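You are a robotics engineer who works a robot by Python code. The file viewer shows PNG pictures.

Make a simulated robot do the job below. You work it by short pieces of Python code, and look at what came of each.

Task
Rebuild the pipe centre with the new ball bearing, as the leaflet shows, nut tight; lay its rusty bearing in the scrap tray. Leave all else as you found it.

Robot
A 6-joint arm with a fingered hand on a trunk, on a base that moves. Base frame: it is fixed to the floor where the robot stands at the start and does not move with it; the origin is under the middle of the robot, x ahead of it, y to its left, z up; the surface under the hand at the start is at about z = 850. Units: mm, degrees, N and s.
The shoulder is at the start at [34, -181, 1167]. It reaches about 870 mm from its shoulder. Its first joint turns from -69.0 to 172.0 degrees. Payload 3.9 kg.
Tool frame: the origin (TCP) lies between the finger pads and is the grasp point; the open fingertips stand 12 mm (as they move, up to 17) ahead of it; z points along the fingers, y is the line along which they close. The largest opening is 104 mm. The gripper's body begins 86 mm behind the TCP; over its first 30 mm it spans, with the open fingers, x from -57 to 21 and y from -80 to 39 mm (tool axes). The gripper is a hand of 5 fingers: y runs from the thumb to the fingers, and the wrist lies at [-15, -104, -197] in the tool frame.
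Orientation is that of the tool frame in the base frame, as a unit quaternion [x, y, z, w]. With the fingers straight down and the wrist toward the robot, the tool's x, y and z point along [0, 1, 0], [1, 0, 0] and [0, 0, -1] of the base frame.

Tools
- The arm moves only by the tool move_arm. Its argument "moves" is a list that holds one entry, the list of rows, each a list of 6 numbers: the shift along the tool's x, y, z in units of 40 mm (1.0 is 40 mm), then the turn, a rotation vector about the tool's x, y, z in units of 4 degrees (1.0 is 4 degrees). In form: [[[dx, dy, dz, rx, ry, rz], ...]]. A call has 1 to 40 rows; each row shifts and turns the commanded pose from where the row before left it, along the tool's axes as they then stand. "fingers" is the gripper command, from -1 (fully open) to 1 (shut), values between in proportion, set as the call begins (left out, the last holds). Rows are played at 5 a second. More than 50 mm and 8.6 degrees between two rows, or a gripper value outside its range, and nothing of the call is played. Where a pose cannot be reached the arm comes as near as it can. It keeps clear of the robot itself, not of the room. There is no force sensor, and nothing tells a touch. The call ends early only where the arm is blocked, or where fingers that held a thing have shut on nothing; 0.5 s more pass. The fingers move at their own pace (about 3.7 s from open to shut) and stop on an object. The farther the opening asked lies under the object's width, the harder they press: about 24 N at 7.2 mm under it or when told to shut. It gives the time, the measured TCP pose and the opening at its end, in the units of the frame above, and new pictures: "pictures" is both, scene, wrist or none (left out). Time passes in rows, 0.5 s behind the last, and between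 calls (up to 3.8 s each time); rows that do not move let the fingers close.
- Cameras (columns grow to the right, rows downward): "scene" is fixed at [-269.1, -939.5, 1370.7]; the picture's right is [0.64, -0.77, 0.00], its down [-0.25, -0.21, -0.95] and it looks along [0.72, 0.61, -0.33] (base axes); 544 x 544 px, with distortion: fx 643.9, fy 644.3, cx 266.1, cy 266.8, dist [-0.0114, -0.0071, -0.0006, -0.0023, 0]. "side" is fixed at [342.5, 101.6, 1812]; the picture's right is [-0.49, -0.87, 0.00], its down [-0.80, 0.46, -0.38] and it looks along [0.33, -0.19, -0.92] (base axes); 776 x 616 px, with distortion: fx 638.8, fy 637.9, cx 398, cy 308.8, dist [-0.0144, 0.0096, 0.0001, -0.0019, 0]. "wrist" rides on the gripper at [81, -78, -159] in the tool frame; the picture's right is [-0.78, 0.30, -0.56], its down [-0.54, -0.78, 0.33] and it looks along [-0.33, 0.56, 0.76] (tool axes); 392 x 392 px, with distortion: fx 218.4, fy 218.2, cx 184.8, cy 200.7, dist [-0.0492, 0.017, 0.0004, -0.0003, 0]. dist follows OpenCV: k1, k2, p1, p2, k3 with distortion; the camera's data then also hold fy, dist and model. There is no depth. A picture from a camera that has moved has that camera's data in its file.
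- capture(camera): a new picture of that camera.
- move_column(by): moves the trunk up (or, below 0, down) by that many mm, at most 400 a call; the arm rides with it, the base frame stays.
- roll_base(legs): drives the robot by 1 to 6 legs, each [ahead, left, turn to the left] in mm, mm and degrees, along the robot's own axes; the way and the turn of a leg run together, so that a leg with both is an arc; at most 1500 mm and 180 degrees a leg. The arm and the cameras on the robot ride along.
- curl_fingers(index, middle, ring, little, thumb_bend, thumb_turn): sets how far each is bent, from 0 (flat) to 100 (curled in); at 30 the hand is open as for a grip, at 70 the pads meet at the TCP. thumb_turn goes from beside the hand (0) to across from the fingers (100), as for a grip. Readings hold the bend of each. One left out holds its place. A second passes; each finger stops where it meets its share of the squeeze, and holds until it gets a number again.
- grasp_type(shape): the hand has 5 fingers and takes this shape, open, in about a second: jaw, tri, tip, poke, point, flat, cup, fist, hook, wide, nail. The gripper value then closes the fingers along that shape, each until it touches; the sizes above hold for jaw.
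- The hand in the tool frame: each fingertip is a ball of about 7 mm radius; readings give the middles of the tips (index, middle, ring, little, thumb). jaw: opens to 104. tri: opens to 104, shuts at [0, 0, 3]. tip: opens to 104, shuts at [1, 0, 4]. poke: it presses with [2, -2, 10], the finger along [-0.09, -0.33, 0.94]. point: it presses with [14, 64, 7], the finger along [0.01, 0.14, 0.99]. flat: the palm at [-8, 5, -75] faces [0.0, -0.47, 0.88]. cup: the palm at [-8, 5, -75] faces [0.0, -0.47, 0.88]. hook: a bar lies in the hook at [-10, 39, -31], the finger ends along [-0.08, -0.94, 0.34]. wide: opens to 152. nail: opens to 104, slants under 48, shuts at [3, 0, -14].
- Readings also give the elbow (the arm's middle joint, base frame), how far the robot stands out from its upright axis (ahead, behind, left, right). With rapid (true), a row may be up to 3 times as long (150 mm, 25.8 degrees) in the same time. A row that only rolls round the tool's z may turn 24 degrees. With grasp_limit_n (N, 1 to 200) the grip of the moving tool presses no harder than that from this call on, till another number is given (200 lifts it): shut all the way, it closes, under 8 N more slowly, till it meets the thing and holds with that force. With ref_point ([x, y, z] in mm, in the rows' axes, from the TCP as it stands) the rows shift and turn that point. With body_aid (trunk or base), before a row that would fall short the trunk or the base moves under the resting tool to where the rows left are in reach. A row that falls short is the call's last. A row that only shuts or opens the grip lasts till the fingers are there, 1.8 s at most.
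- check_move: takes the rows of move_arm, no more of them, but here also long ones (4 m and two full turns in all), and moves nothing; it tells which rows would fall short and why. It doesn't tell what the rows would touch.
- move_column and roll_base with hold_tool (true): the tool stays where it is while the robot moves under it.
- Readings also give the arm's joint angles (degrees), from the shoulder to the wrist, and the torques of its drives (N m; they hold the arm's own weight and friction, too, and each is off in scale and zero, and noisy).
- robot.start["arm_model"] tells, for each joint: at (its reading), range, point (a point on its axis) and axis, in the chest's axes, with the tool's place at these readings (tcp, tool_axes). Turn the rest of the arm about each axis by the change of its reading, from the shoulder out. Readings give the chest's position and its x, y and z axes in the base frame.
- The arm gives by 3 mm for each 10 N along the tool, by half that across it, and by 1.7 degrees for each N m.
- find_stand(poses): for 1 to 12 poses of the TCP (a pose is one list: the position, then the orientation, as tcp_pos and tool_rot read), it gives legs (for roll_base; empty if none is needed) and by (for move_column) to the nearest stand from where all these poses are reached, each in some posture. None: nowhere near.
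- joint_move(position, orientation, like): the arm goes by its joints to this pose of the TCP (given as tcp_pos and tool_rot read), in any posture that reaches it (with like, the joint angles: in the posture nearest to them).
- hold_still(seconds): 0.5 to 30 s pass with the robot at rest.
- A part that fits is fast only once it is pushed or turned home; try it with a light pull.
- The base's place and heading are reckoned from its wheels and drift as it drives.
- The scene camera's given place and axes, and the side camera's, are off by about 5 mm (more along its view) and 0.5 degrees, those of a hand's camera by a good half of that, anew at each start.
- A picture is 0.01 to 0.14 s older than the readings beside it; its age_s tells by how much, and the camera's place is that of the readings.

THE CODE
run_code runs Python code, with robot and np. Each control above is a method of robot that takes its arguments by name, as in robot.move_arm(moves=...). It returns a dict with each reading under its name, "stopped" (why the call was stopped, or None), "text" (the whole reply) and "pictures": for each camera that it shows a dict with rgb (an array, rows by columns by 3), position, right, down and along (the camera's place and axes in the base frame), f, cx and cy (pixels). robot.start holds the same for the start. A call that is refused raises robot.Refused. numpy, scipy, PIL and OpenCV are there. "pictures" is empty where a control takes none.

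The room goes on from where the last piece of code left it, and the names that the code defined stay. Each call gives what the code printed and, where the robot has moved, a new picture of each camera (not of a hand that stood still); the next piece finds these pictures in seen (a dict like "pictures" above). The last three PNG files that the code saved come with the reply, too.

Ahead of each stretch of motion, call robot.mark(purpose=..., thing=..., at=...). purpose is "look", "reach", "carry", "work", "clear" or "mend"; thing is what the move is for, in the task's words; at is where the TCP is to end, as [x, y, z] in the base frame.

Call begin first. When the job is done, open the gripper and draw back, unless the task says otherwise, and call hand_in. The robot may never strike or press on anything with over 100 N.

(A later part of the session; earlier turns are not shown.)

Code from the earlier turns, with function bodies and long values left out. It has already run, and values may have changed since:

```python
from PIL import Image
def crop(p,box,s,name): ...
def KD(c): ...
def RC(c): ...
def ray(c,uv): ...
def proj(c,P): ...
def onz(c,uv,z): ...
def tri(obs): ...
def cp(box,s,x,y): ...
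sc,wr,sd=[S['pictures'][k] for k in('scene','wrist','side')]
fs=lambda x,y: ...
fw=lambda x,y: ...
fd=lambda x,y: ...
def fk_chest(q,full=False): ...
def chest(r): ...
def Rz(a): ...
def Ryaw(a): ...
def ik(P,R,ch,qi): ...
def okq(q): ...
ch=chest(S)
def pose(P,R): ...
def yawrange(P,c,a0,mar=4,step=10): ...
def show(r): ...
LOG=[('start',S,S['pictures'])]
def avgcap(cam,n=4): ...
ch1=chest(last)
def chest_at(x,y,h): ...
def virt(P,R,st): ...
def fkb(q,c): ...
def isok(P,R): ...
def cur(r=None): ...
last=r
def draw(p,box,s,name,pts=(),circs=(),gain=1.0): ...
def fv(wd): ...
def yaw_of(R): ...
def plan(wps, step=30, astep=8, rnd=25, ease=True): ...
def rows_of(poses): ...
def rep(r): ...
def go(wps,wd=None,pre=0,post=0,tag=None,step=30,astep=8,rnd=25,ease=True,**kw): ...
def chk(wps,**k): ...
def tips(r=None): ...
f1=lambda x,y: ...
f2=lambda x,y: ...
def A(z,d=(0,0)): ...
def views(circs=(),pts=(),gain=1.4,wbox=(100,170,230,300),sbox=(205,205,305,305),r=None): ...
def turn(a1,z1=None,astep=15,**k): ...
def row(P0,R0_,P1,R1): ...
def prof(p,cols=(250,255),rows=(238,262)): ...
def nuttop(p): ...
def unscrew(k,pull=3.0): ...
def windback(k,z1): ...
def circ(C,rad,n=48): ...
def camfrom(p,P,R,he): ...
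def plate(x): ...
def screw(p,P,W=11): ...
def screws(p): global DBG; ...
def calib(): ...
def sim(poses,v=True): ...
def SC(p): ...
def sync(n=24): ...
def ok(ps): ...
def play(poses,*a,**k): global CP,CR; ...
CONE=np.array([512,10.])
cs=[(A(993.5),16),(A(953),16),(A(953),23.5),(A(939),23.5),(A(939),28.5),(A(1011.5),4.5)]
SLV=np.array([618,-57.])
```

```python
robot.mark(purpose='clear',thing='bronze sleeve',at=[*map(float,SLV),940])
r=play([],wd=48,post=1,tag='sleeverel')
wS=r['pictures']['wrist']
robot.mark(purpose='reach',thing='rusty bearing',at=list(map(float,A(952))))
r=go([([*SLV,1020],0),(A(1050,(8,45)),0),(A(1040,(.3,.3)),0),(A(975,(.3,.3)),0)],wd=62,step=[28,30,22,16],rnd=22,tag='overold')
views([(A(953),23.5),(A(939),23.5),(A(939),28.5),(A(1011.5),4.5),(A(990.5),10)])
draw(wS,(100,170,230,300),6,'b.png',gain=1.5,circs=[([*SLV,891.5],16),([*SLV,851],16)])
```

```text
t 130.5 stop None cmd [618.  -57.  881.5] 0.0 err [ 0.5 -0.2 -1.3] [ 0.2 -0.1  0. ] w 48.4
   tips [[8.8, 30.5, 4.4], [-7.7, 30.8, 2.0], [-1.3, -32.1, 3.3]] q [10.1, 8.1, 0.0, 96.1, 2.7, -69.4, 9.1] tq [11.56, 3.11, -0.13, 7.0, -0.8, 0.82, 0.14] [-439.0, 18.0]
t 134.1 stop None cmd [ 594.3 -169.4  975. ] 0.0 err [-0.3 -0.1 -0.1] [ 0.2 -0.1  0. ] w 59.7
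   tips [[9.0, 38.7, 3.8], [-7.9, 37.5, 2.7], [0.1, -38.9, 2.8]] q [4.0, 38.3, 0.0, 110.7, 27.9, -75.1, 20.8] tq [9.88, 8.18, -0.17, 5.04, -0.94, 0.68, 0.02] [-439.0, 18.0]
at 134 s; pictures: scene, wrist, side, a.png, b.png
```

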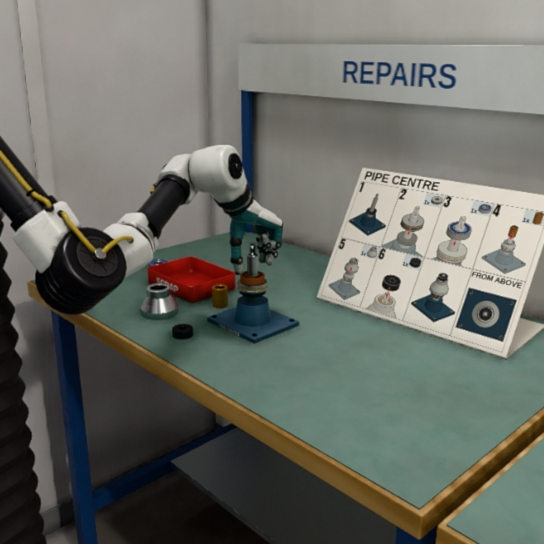

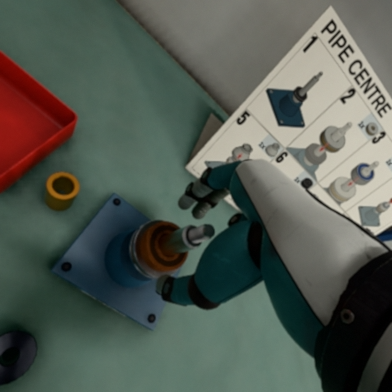

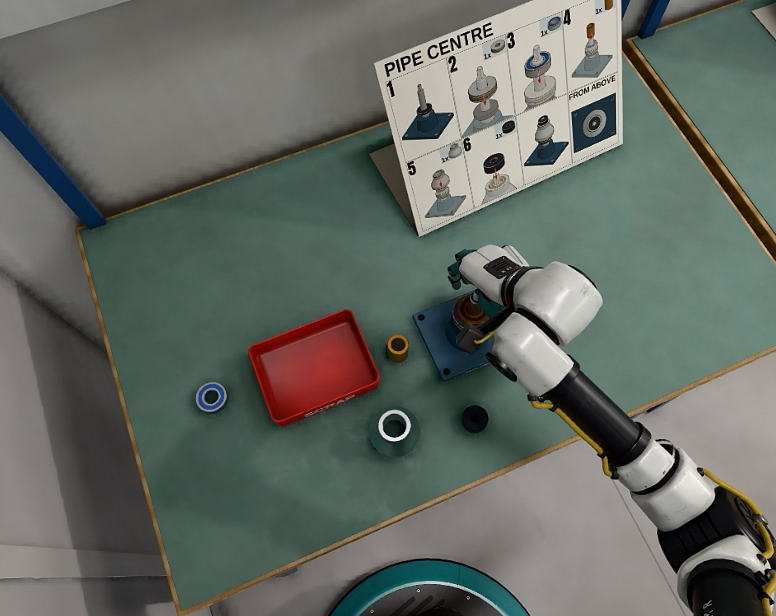

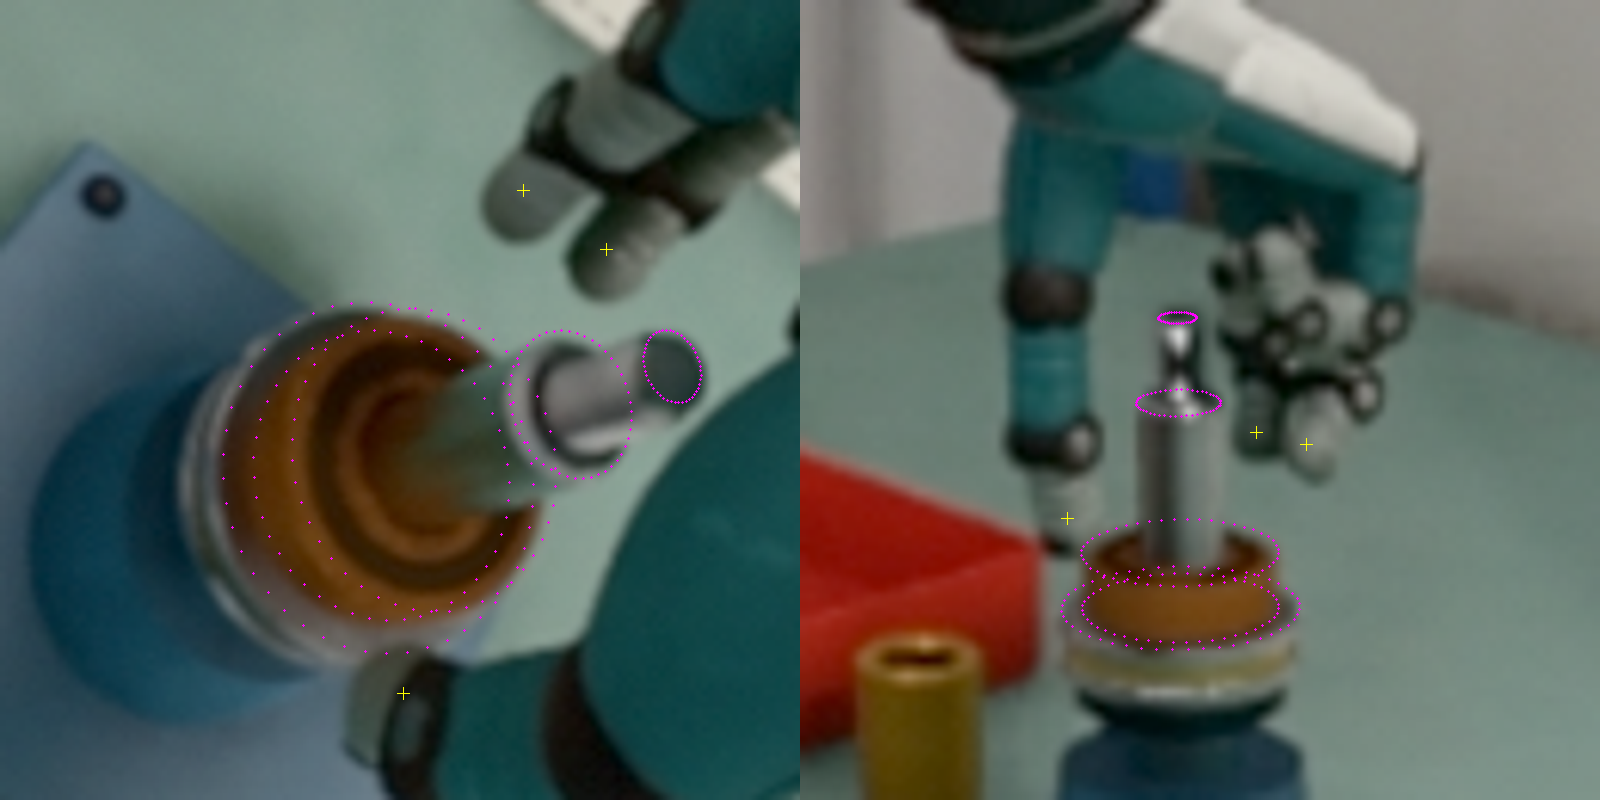

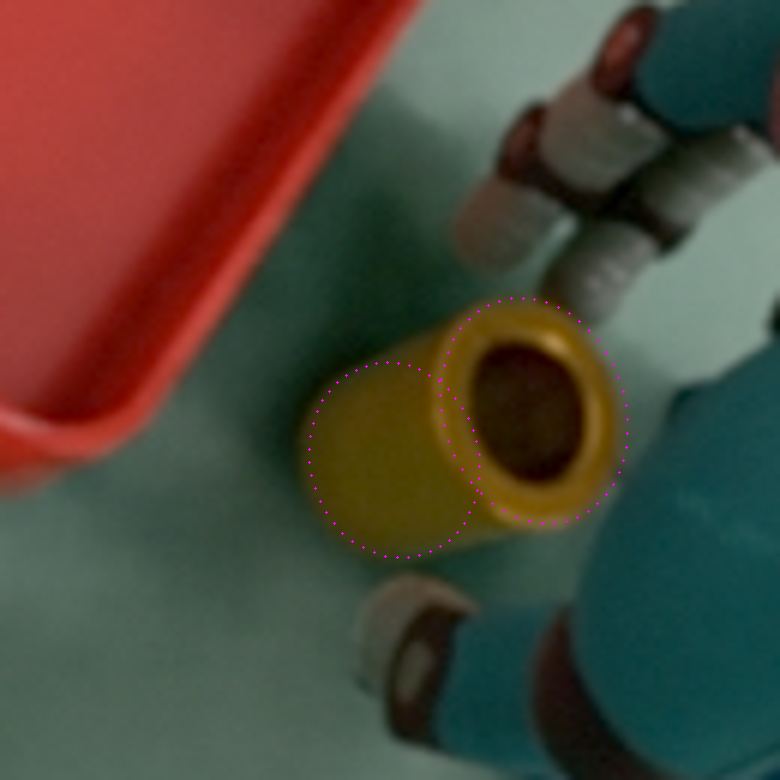

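```python
LOG.append(('overold_s',last,dict(seen)))
r=go([(A(952,(.3,.3)),0)],step=7,tag='atold')
r=play([],wd=0,post=1,tag='gripold',grasp_limit_n=16)
views([(A(953),23.5),(A(1011.5),4.5),(A(990.5),10)])
```

```text
t 135.5 stop None cmd [ 594.3 -169.4  952. ] 0.0 err [ 1.2  0.2 -0.4] [ 0.2 -0.1  0. ] w 59.7
   tips [[9.0, 38.7, 3.8], [-7.9, 37.5, 2.7], [0.1, -38.9, 2.8]] q [3.3, 35.6, 0.0, 108.0, 25.9, -72.5, 18.8] tq [8.99, 8.34, 0.28, 5.39, -1.03, 0.87, 0.01] [-439.0, 18.0]
t 137.2 stop None cmd [ 594.3 -169.4  952. ] 0.0 err [ 1.3  0.2 -0.4] [ 0.2 -0.1  0. ] w 38.3
   tips [[9.1, 25.6, 4.0], [-9.5, 26.0, 3.8], [0.3, -27.9, 3.1]] q [3.2, 35.6, 0.0, 108.0, 25.8, -72.4, 18.8] tq [9.28, 8.64, -0.19, 5.55, -0.9, 0.79, 0.1] [-439.0, 18.0]
at 137 s; pictures: scene, wrist, side, a.png
```

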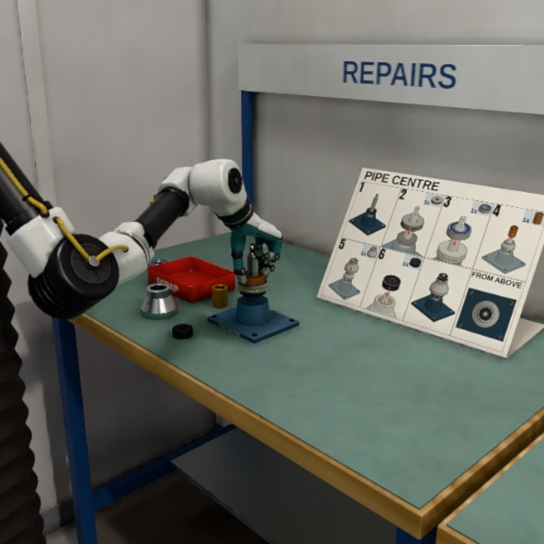

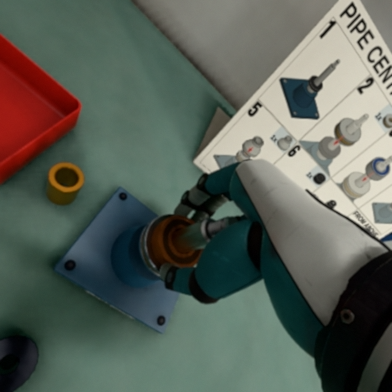

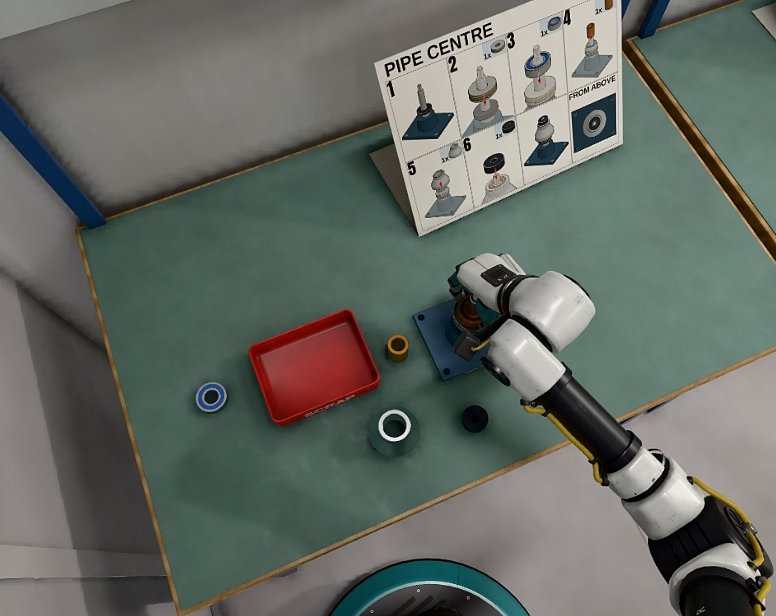

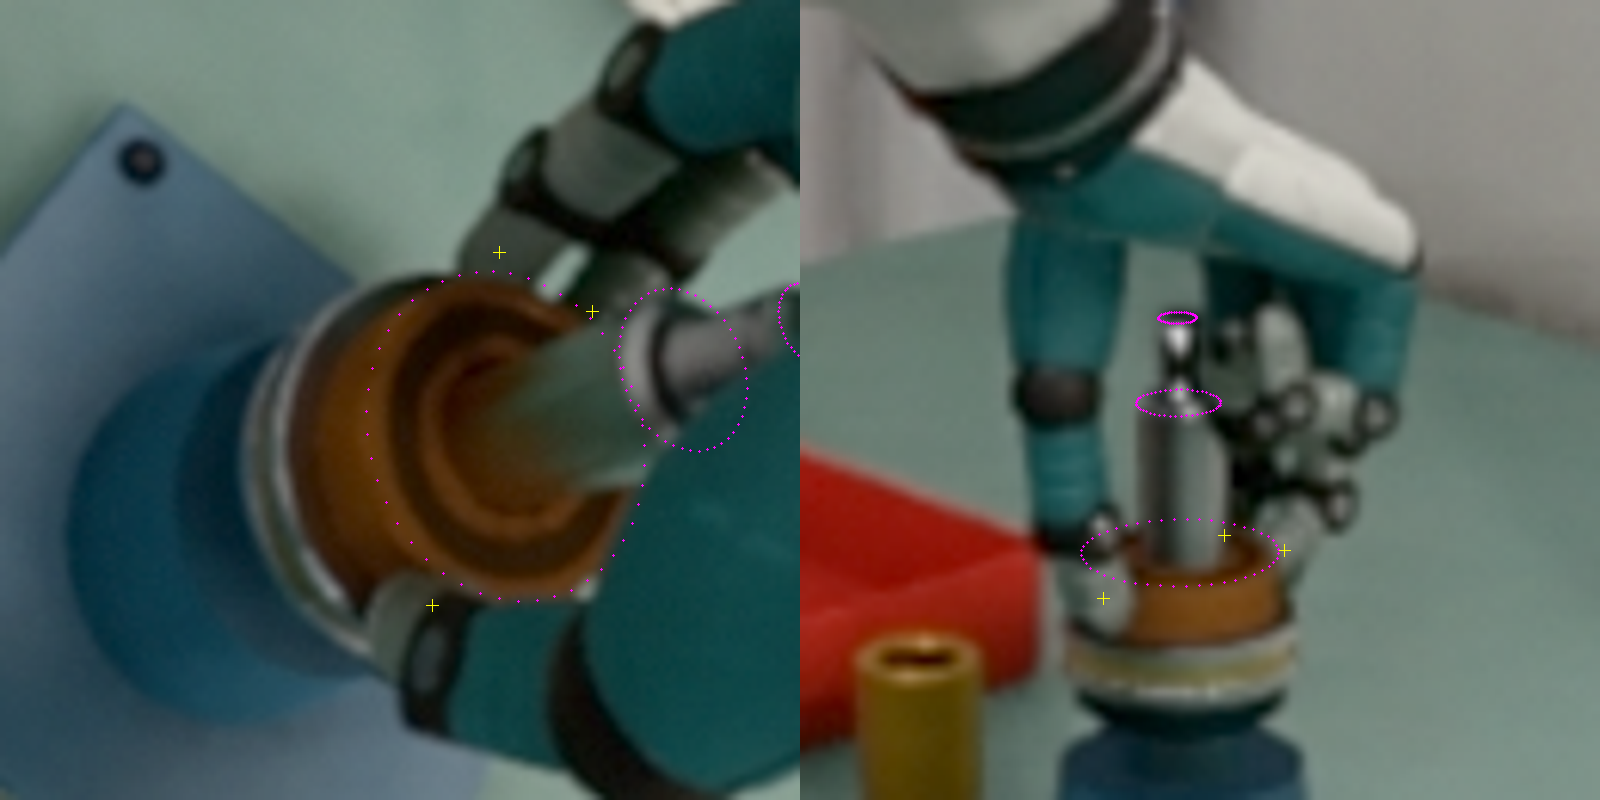

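```python
LOG.append(('gripold_s',last,dict(seen)))
TR=np.array([655,68.])
robot.mark(purpose='carry',thing='rusty bearing',at=[*map(float,TR),867])
r=go([(A(1010,(.3,.3)),0)],step=6,tag='oldup')
views([(A(953+58),23.5),(A(1011.5),4.5),(A(990.5),10)])
```

```text
t 139.8 stop None cmd [ 594.3 -169.4 1010. ] 0.0 err [-0.2 -0.1  0.7] [ 0.2 -0.1  0. ] w 37.8
   tips [[9.1, 25.6, 4.0], [-9.5, 26.0, 3.8], [0.3, -27.9, 3.1]] q [6.0, 41.7, 0.0, 114.2, 31.0, -79.4, 23.4] tq [10.45, 9.15, -0.12, 5.42, -0.93, 0.73, 0.03] [-439.0, 18.0]
at 140 s; pictures: scene, wrist, side, a.png
```

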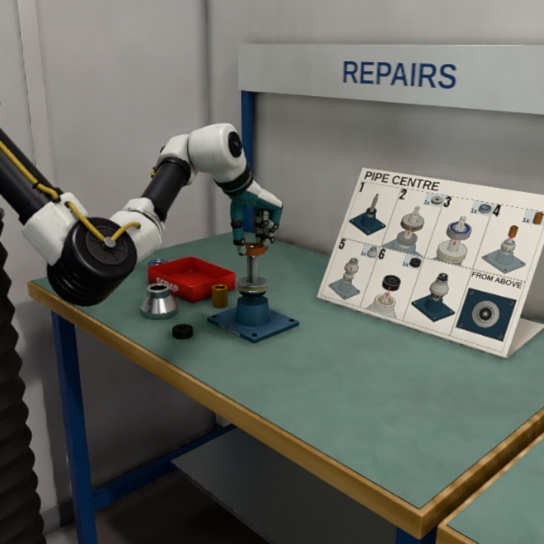

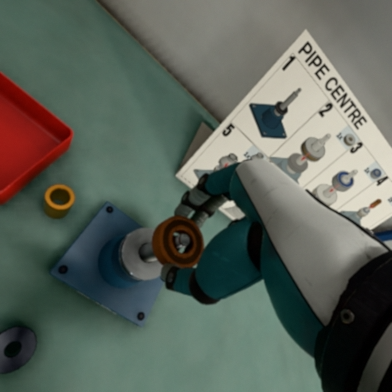

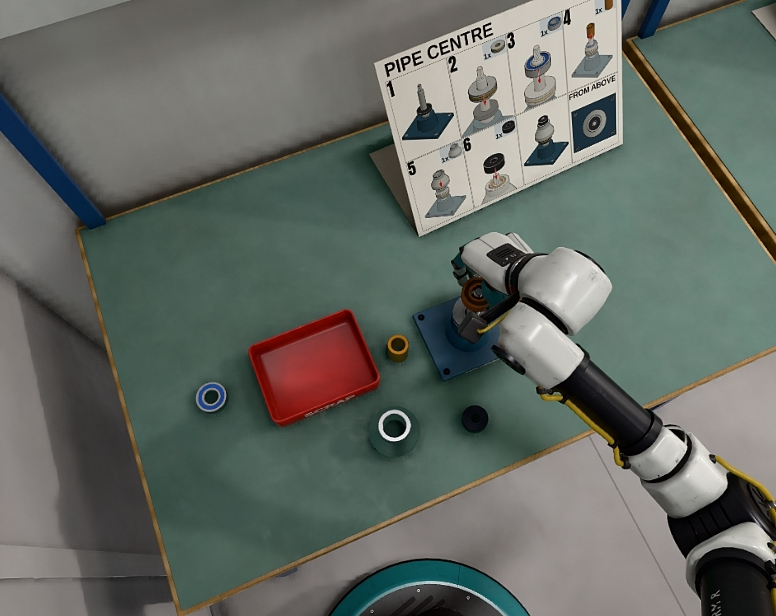

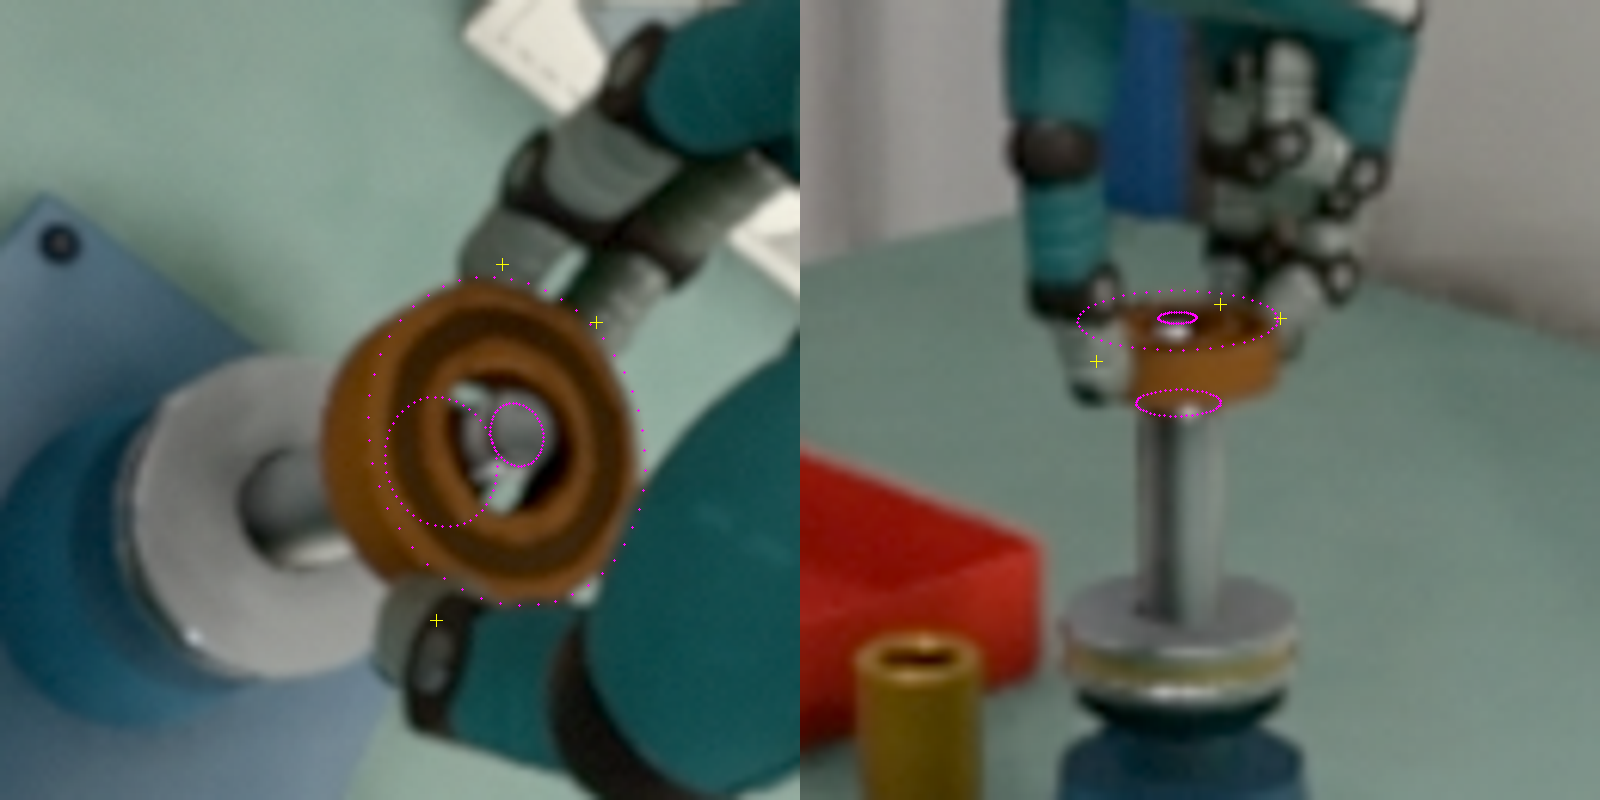

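```python
LOG.append(('oldup_s',last,dict(seen)))
L=lambda t:[x for x in LOG if x[0]==t][-1]
print('side resid',proj(sd,A(1011.5))[0]-fd(630,214),proj(sd,[650.3,-116,858])[0]-fd(168,418),proj(sd,[551.4,-104.3,858])[0]-fd(374,851),proj(sd,[538,-223,858])[0]-fd(918,625))
def SD(p):
    s=dict(p);s['cx']+=DOFF[0];s['cy']+=DOFF[1];return s
DOFF=-np.mean([proj(sd,[650.3,-116,858])[0]-fd(168,418),proj(sd,[551.4,-104.3,858])[0]-fd(374,851),proj(sd,[538,-223,858])[0]-fd(918,625)],0)
NB=onz(SD(sd),cp((180,295),5.5,172,560),865);print(NB)
def trayp(z): return [onz(SD(sd),cp((180,295),5.5,*q),z) for q in[(366,287),(938,62),(1112,478),(520,712)]]
def edge(c): return [c[i]+(c[(i+1)%4]-c[i])*t for i in range(4) for t in np.linspace(0,1,7)[:-1]]
print(trayp(888))
ims=[draw(L('conerel')[2]['wrist'],(130,45,280,245),4,None,pts=edge(trayp(888)),circs=[(NB,23.5)],gain=1.3),draw(wS,(0,0,200,266),3.01,None,pts=edge(trayp(888)),gain=1.3)]
Image.fromarray(np.hstack([i[:800] for i in ims])).save('a.png')
draw(SC(L('flip')[2]['scene']),(135,245,245,310),10,'b.png',pts=edge(trayp(888)),circs=[(NB,23.5)])
```

```text
side resid [1.55 1.62] [0.93 1.78] [0.84 2.69] [1.48 2.38]
[691.66 227.69 865.  ]
[array([728.32, 147.12, 888.  ]), array([709.96, -22.38, 888.  ]), array([578.67,  -6.19, 888.  ]), array([599.85, 160.91, 888.  ])]
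at 140 s; pictures: a.png, b.png
```

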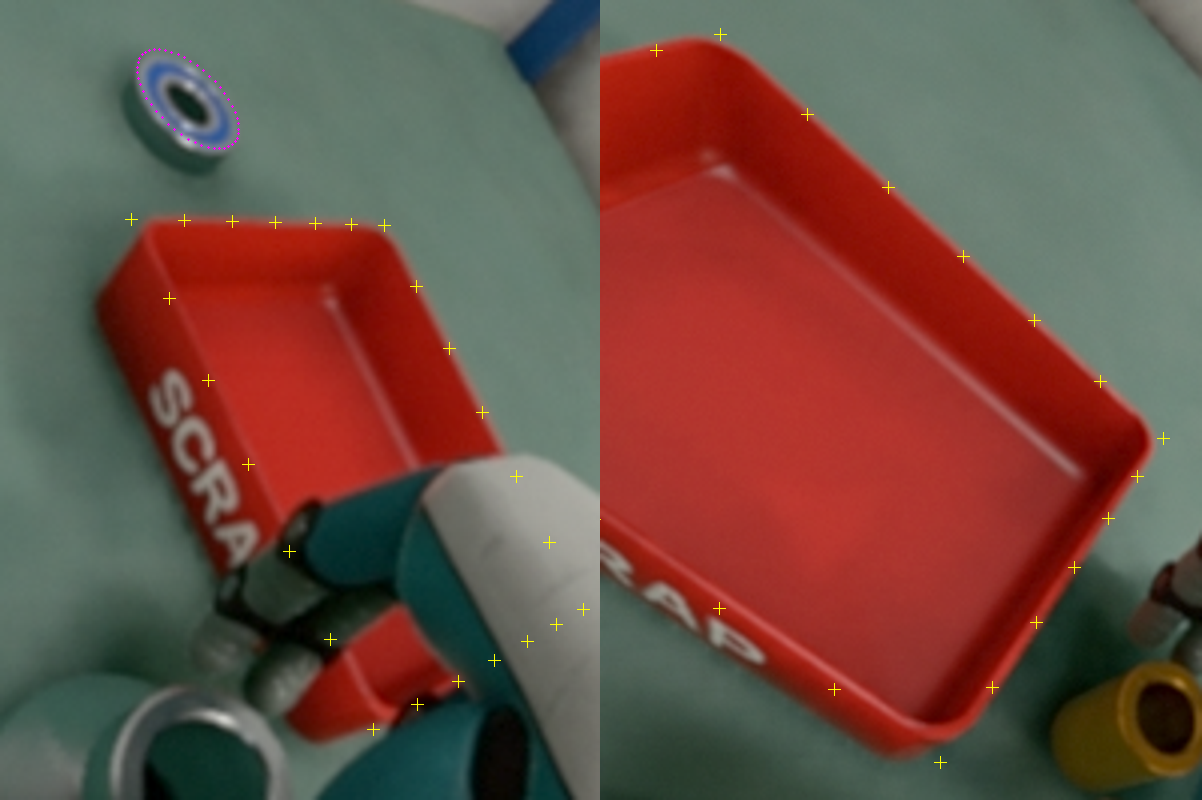

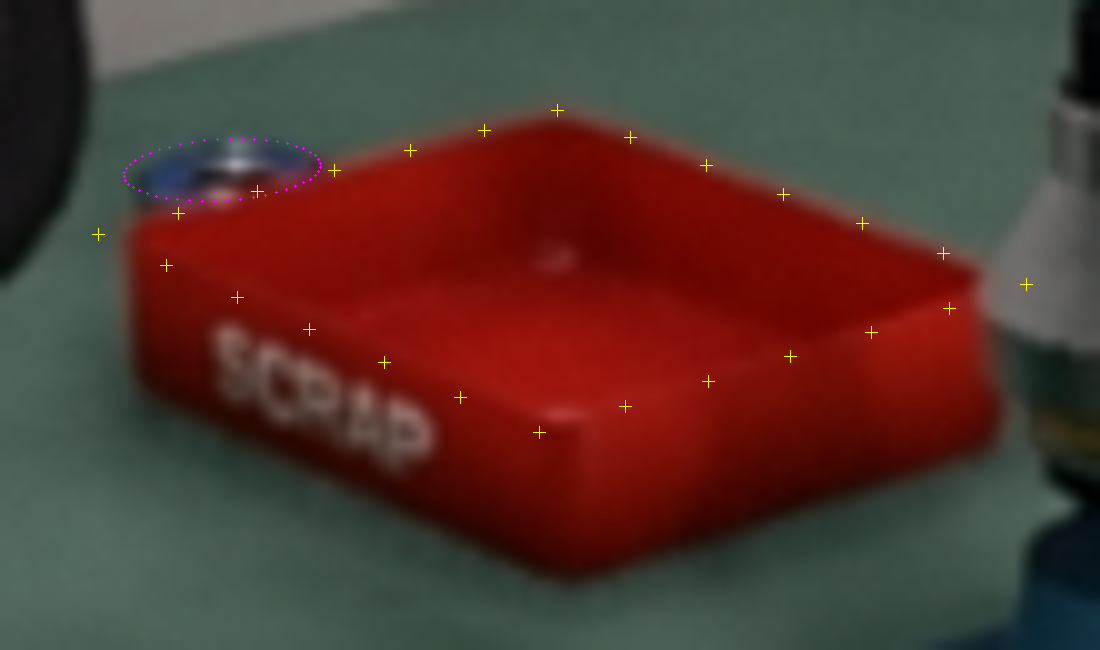

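```python
TR=np.array([648,70.])
robot.mark(purpose='carry',thing='rusty bearing',at=[*map(float,TR),866])
r=go([(A(1046,(.3,.3)),0),([625,-40,1030],25),([*TR,945],48),([*TR,878],48),([*TR,866],48)],step=[12,30,30,20,4],rnd=16,tag='olddown')
views([([*TR,853],23.5)],sbox=(140,215,240,315))
```

```text
t 144.1 stop None cmd [648.  70. 866.] 48.0 err [0.6 0.4 1. ] [-0.  -0.1 -0.3] w 37.8
   tips [[8.4, 26.1, 4.0], [-9.0, 26.2, 3.5], [0.2, -29.3, 3.1]] q [23.7, 0.9, 0.0, 80.3, 24.3, -75.2, -40.3] tq [14.71, 0.6, 0.26, 6.34, -0.18, 0.73, 0.03] [-439.0, 18.0]
at 144 s; pictures: scene, wrist, side, a.png
```

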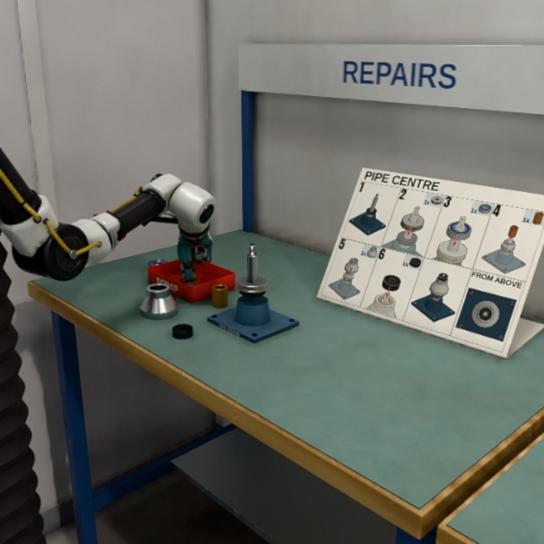

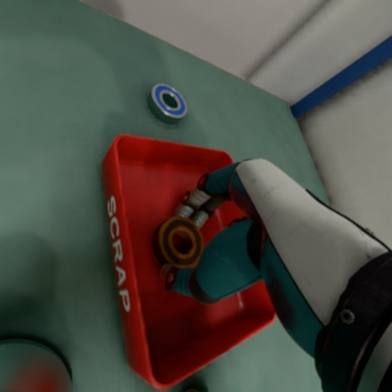

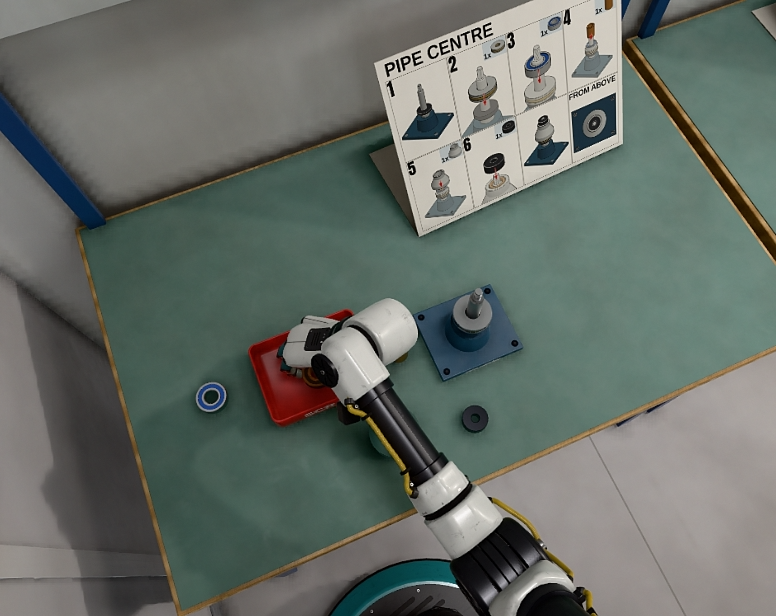

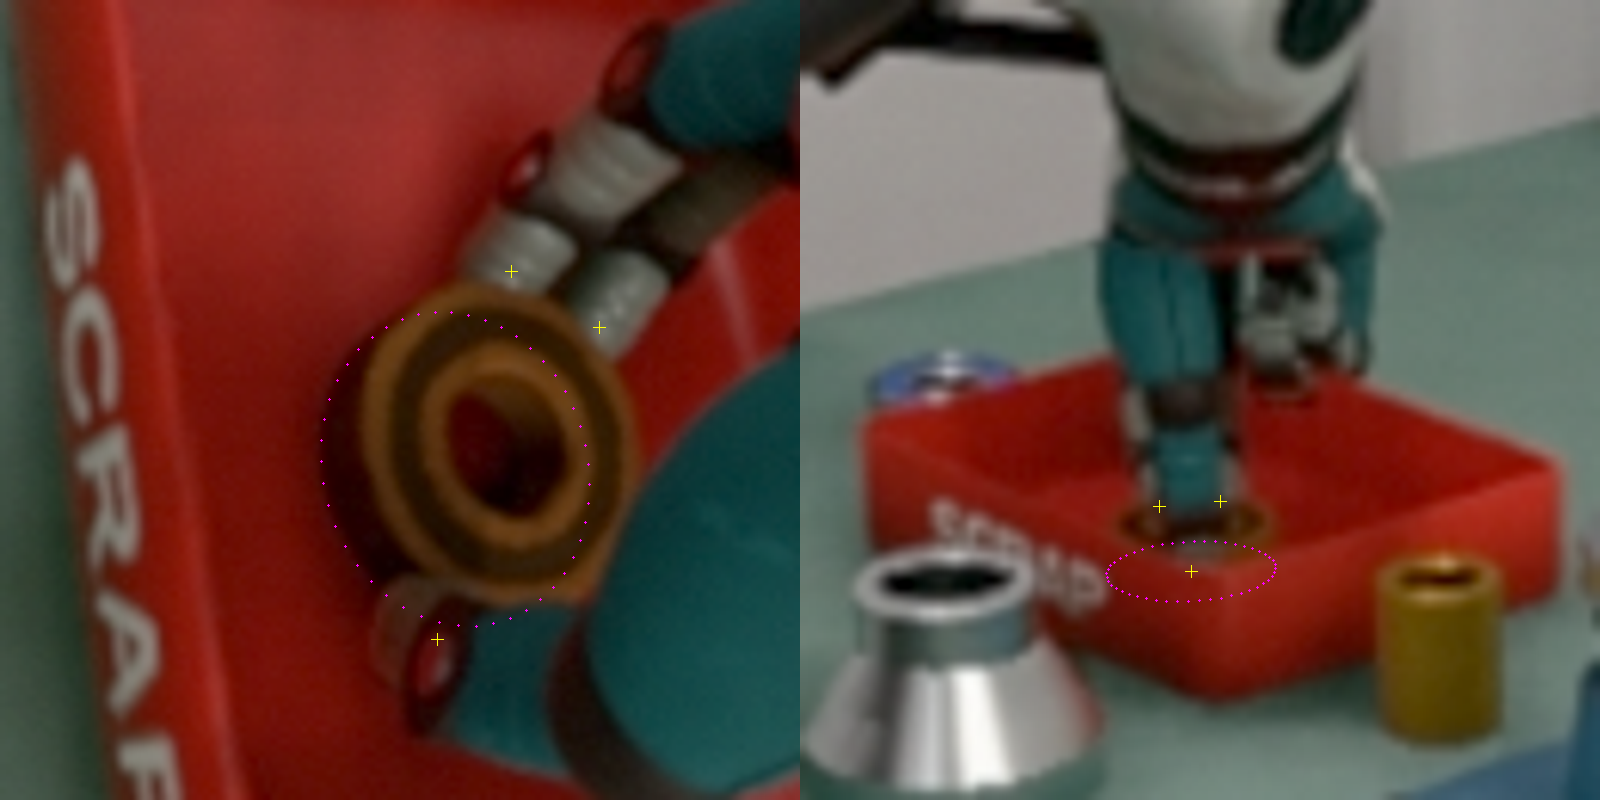

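```python
robot.mark(purpose='clear',thing='rusty bearing',at=[*map(float,TR),925])
r=play([],wd=62,post=1,tag='oldrel')
robot.mark(purpose='reach',thing='new ball bearing',at=[float(NB[0]),float(NB[1]),864])
ps=plan([([*TR,932],50),([NB[0]-3,NB[1]-12,928],62),([NB[0],NB[1],888],62)],step=[20,28,14],rnd=22);sim(ps)
r=play(ps,tag='overnew')
views([(NB,23.5)],sbox=(110,200,210,300))
```

```text
t 145.7 stop None cmd [648.  70. 866.] 48.0 err [0.2 0.5 0.9] [-0.  -0.1 -0.3] w 63.1
   tips [[7.7, 37.7, 3.9], [-8.0, 38.2, 3.7], [-0.5, -38.8, 2.5]] q [23.6, 0.9, 0.0, 80.4, 24.2, -75.1, -40.3] tq [13.44, -0.05, -0.17, 6.39, -0.06, 0.39, 0.13] [-439.0, 18.0]
n 13 min [ 24. -13.  50.  18. -85. -50.] max [ 44.   2.  87.  26. -69. -38.] step 6.0 err 0.0 True
t 149.1 stop None cmd [691.7 227.7 888. ] 62.0 err [-0.2 -0.2 -1. ] [ 0.   0.1 -0.1] w 63.3
   tips [[7.7, 37.7, 3.9], [-8.0, 38.2, 3.7], [-0.5, -38.8, 2.5]] q [43.3, -13.1, 0.0, 50.3, 17.9, -68.9, -49.9] tq [18.31, -2.85, -0.03, 6.56, -0.13, 0.52, 0.1] [-439.0, 18.0]
at 149 s; pictures: scene, wrist, side, a.png
```

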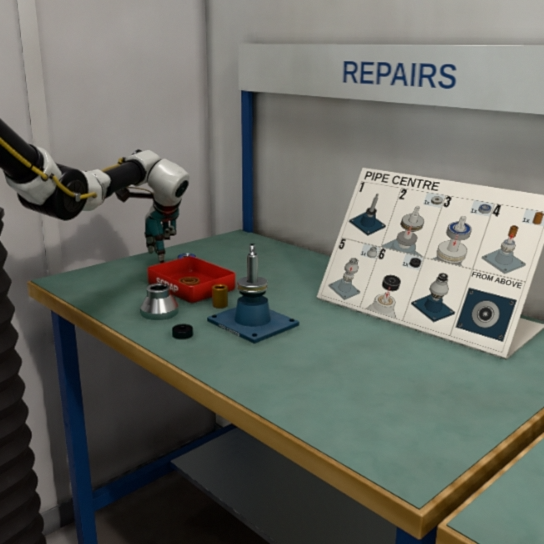

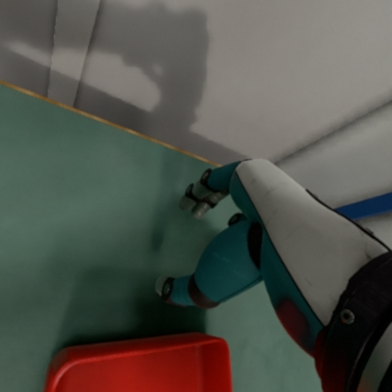

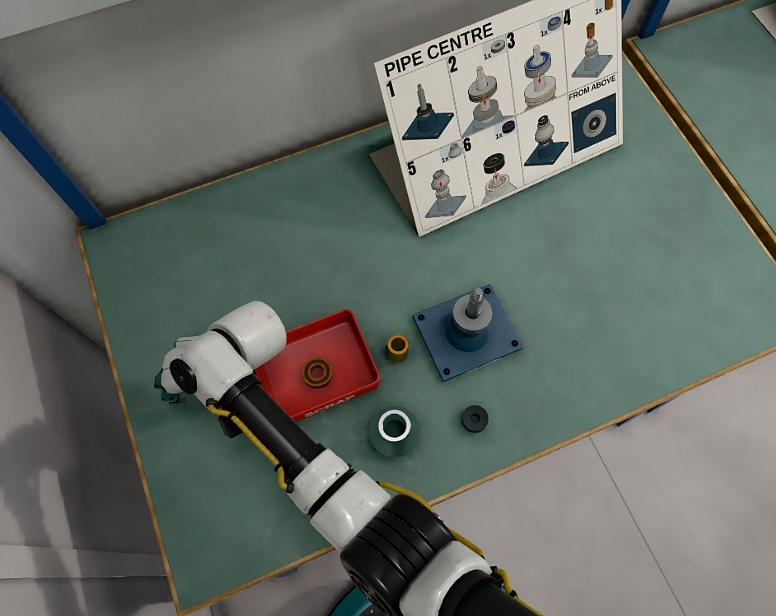

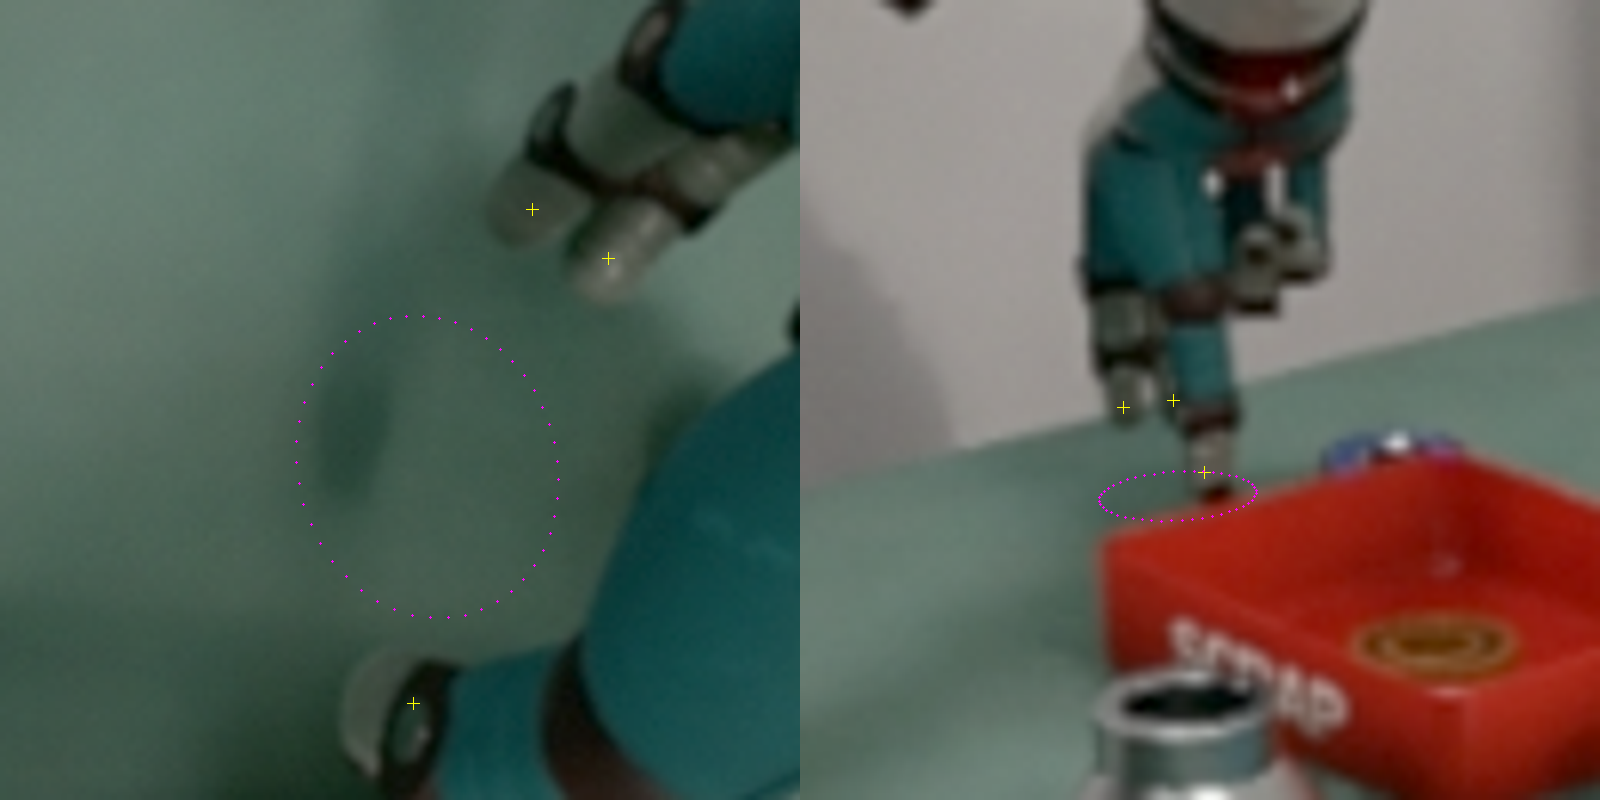

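```python
ims=[draw(p,(135,235,225,290),6,None,gain=1.2) for p in(L('olddown')[2]['scene'],L('oldrel')[2]['scene'],L('overnew')[2]['scene'],seen['scene'])]
Image.fromarray(np.vstack([np.hstack(ims[:2]),np.hstack(ims[2:])])).save('a.png')
Image.fromarray(np.hstack([L(t)[2]['wrist']['rgb'] for t in('olddown','oldrel','overnew')])).save('b.png')
NB2=onz(SC(seen['scene']),cp((110,200),8,597,453),865);print(NB2,proj(seen['wrist'],NB2),proj(SD(sd),NB2))
draw(seen['side'],(130,280,300,440),5,'c.png',circs=[(NB2,23.5)])
```

```text
[762.6  206.81 865.  ] [[226.87 262.84]] [[205.19 351.26]]
at 149 s; pictures: a.png, b.png, c.png
```

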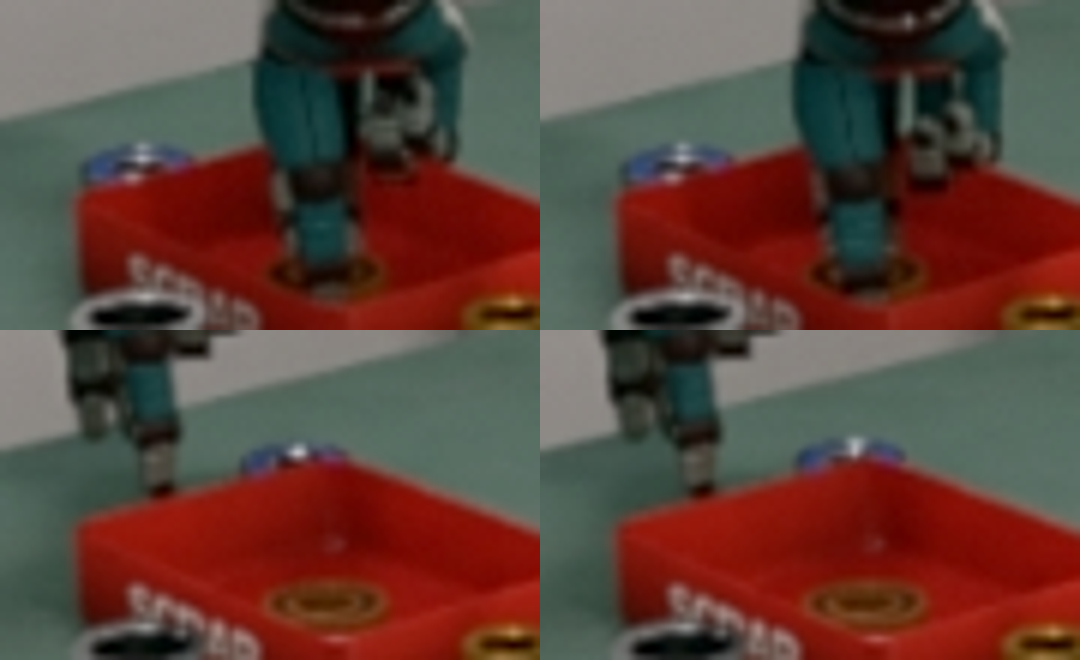

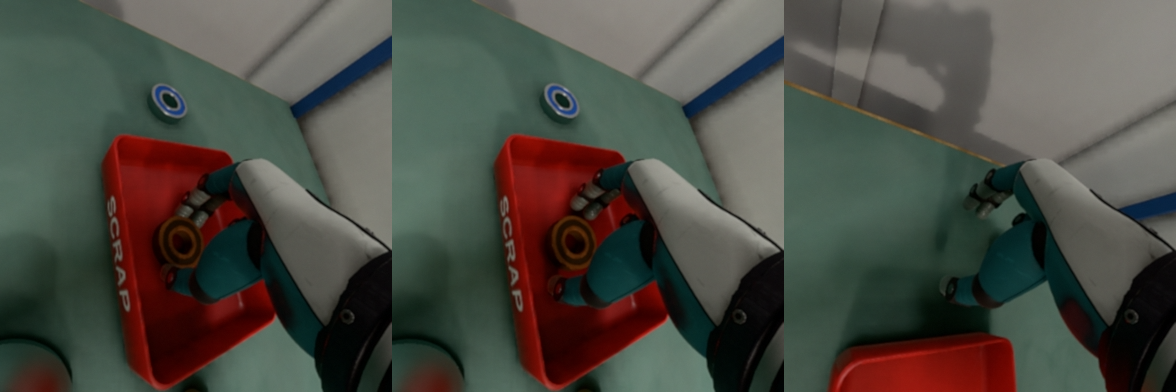

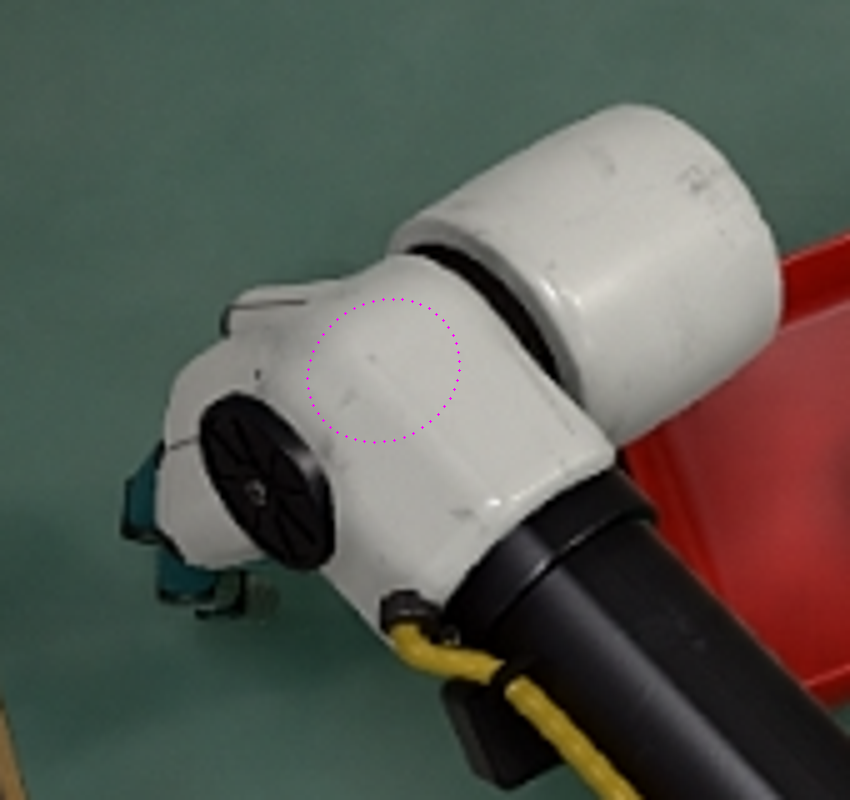

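```python
s_prev=seen['scene']
s_now=robot.capture(camera='scene')['pictures']['scene']
ims=[draw(p,(165,245,210,270),14,None,gain=1.2) for p in(s_prev,s_now)]+[draw(L('oldrel')[2]['scene'],(135,251,180,276),14,None,gain=1.2)]
Image.fromarray(np.vstack(ims)).save('a.png')
def bluec(p,box):
    a=p['rgb'][box[1]:box[3],box[0]:box[2]].astype(float);w_=np.clip(a[...,2]-a[...,1]-3,0,None);yy,xx=np.mgrid[box[1]:box[3],box[0]:box[2]]
    return np.array([(w_*xx).sum(),(w_*yy).sum()])/w_.sum()
b0=bluec(L('oldrel')[2]['scene'],(143,254,172,270));b1=bluec(s_prev,(170,248,205,264));b2=bluec(s_now,(170,248,205,264));print(b0,b1,b2)
NB2=onz(SC(s_now),proj(SC(s_now),NB)[0]+b2-b0,865);print(NB2)
for a in(30,38,45,52,62):
    ps=plan([([NB[0]+10,NB[1]-8,905],62),([*NB2[:2],905],a),([*NB2[:2],863],a)]);print(a);sim(ps);ok(ps)
for dz in(-60,-100,-140):
    t=-dz/165;c=(np.array([80.2,160.8,0])+Rz(7.9)@(ch1[0]*(1-t)+ch[0]*t+[.5,1.9,0]),Rz(7.85)@(ch1[1]*(1-t)+ch[1]*t))
    for a in(45,60):
        q,e=ik([*NB2[:2],863],Ryaw(a),c,last['joint angles']);print(dz,a,q.round(0),round(e,1),(c[0]+c[1]@fk_chest(q,1)[2][3]).round(0))
```

```text
[156.25 261.88] [185.82 255.64] [185.81 255.66]
[771.1  208.18 865.  ]
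30
n 7 min [ 45. -13.  11.   3. -70. -50.] max [ 61. -12.  50.  19. -34. -15.] step 17.2 err 12.1 False
would fall short: row 6, 7 (row 6: the arm is stretched; short by 10.0 mm and 1.0 degrees; the last pose is in reach with the trunk moved by -150.0 mm; with body_aid the robot looks for a place from which the rows are in reach)
38
n 6 min [ 45. -12.  13.  11. -70. -50.] max [ 61. -11.  50.  19. -38. -29.] step 14.1 err 16.5 False
would fall short: row 5, 6 (row 5: the arm is stretched; short by 18.0 mm and 1.0 degrees; the last pose is in reach with the trunk moved by -150.0 mm; with body_aid the robot looks for a place from which the rows are in reach)
45
n 6 min [ 44. -12.  14.  18. -70. -50.] max [ 63. -10.  50.  19. -41. -38.] step 17.9 err 21.7 False
would fall short: row 4, 5, 6 (row 4: the arm is stretched; short by 8.0 mm and 2.0 degrees; the last pose is in reach with the trunk moved by -150.0 mm; with body_aid the robot looks for a place from which the rows are in reach)
52
n 6 min [ 44. -12.  15.  19. -70. -50.] max [ 64.  -9.  50.  23. -45. -47.] step 17.0 err 28.0 False
would fall short: row 4, 5, 6 (row 4: the arm is stretched; short by 19.0 mm and 3.0 degrees; the last pose is in reach with the trunk moved by -200.0 mm; with body_aid the robot looks for a place from which the rows are in reach)
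62
n 6 min [ 44. -12.  15.  19. -70. -61.] max [ 64.  -8.  50.  28. -50. -50.] step 25.2 err 38.6 False
would fall short: row 3, 4, 5, 6 (row 3: the arm is stretched; short by 5.0 mm and 0.0 degrees; the last pose is in reach with the trunk moved by -200.0 mm; with body_aid the robot looks for a place from which the rows are in reach)
-60 45 [ 61. -11.   0.  26.  15. -54. -35.] 0.0 [ 406.   87. 1133.]
-60 60 [ 68.  -9.   0.  15.  26. -56. -55.] 11.9 [ 424.   77. 1168.]
-100 45 [ 57. -11.   0.  43.  12. -65. -32.] 0.0 [ 397.   90. 1069.]
-100 60 [ 67.  -9.   0.  27.  24. -65. -50.] 0.0 [ 424.   79. 1115.]
-140 45 [ 58. -12.   0.  52.  10. -73. -30.] 0.0 [ 399.   94. 1024.]
-140 60 [ 64.  -9.   0.  42.  21. -76. -46.] 0.0 [ 420.   82. 1053.]
at 149 s; pictures: scene, wrist, side, a.png
```

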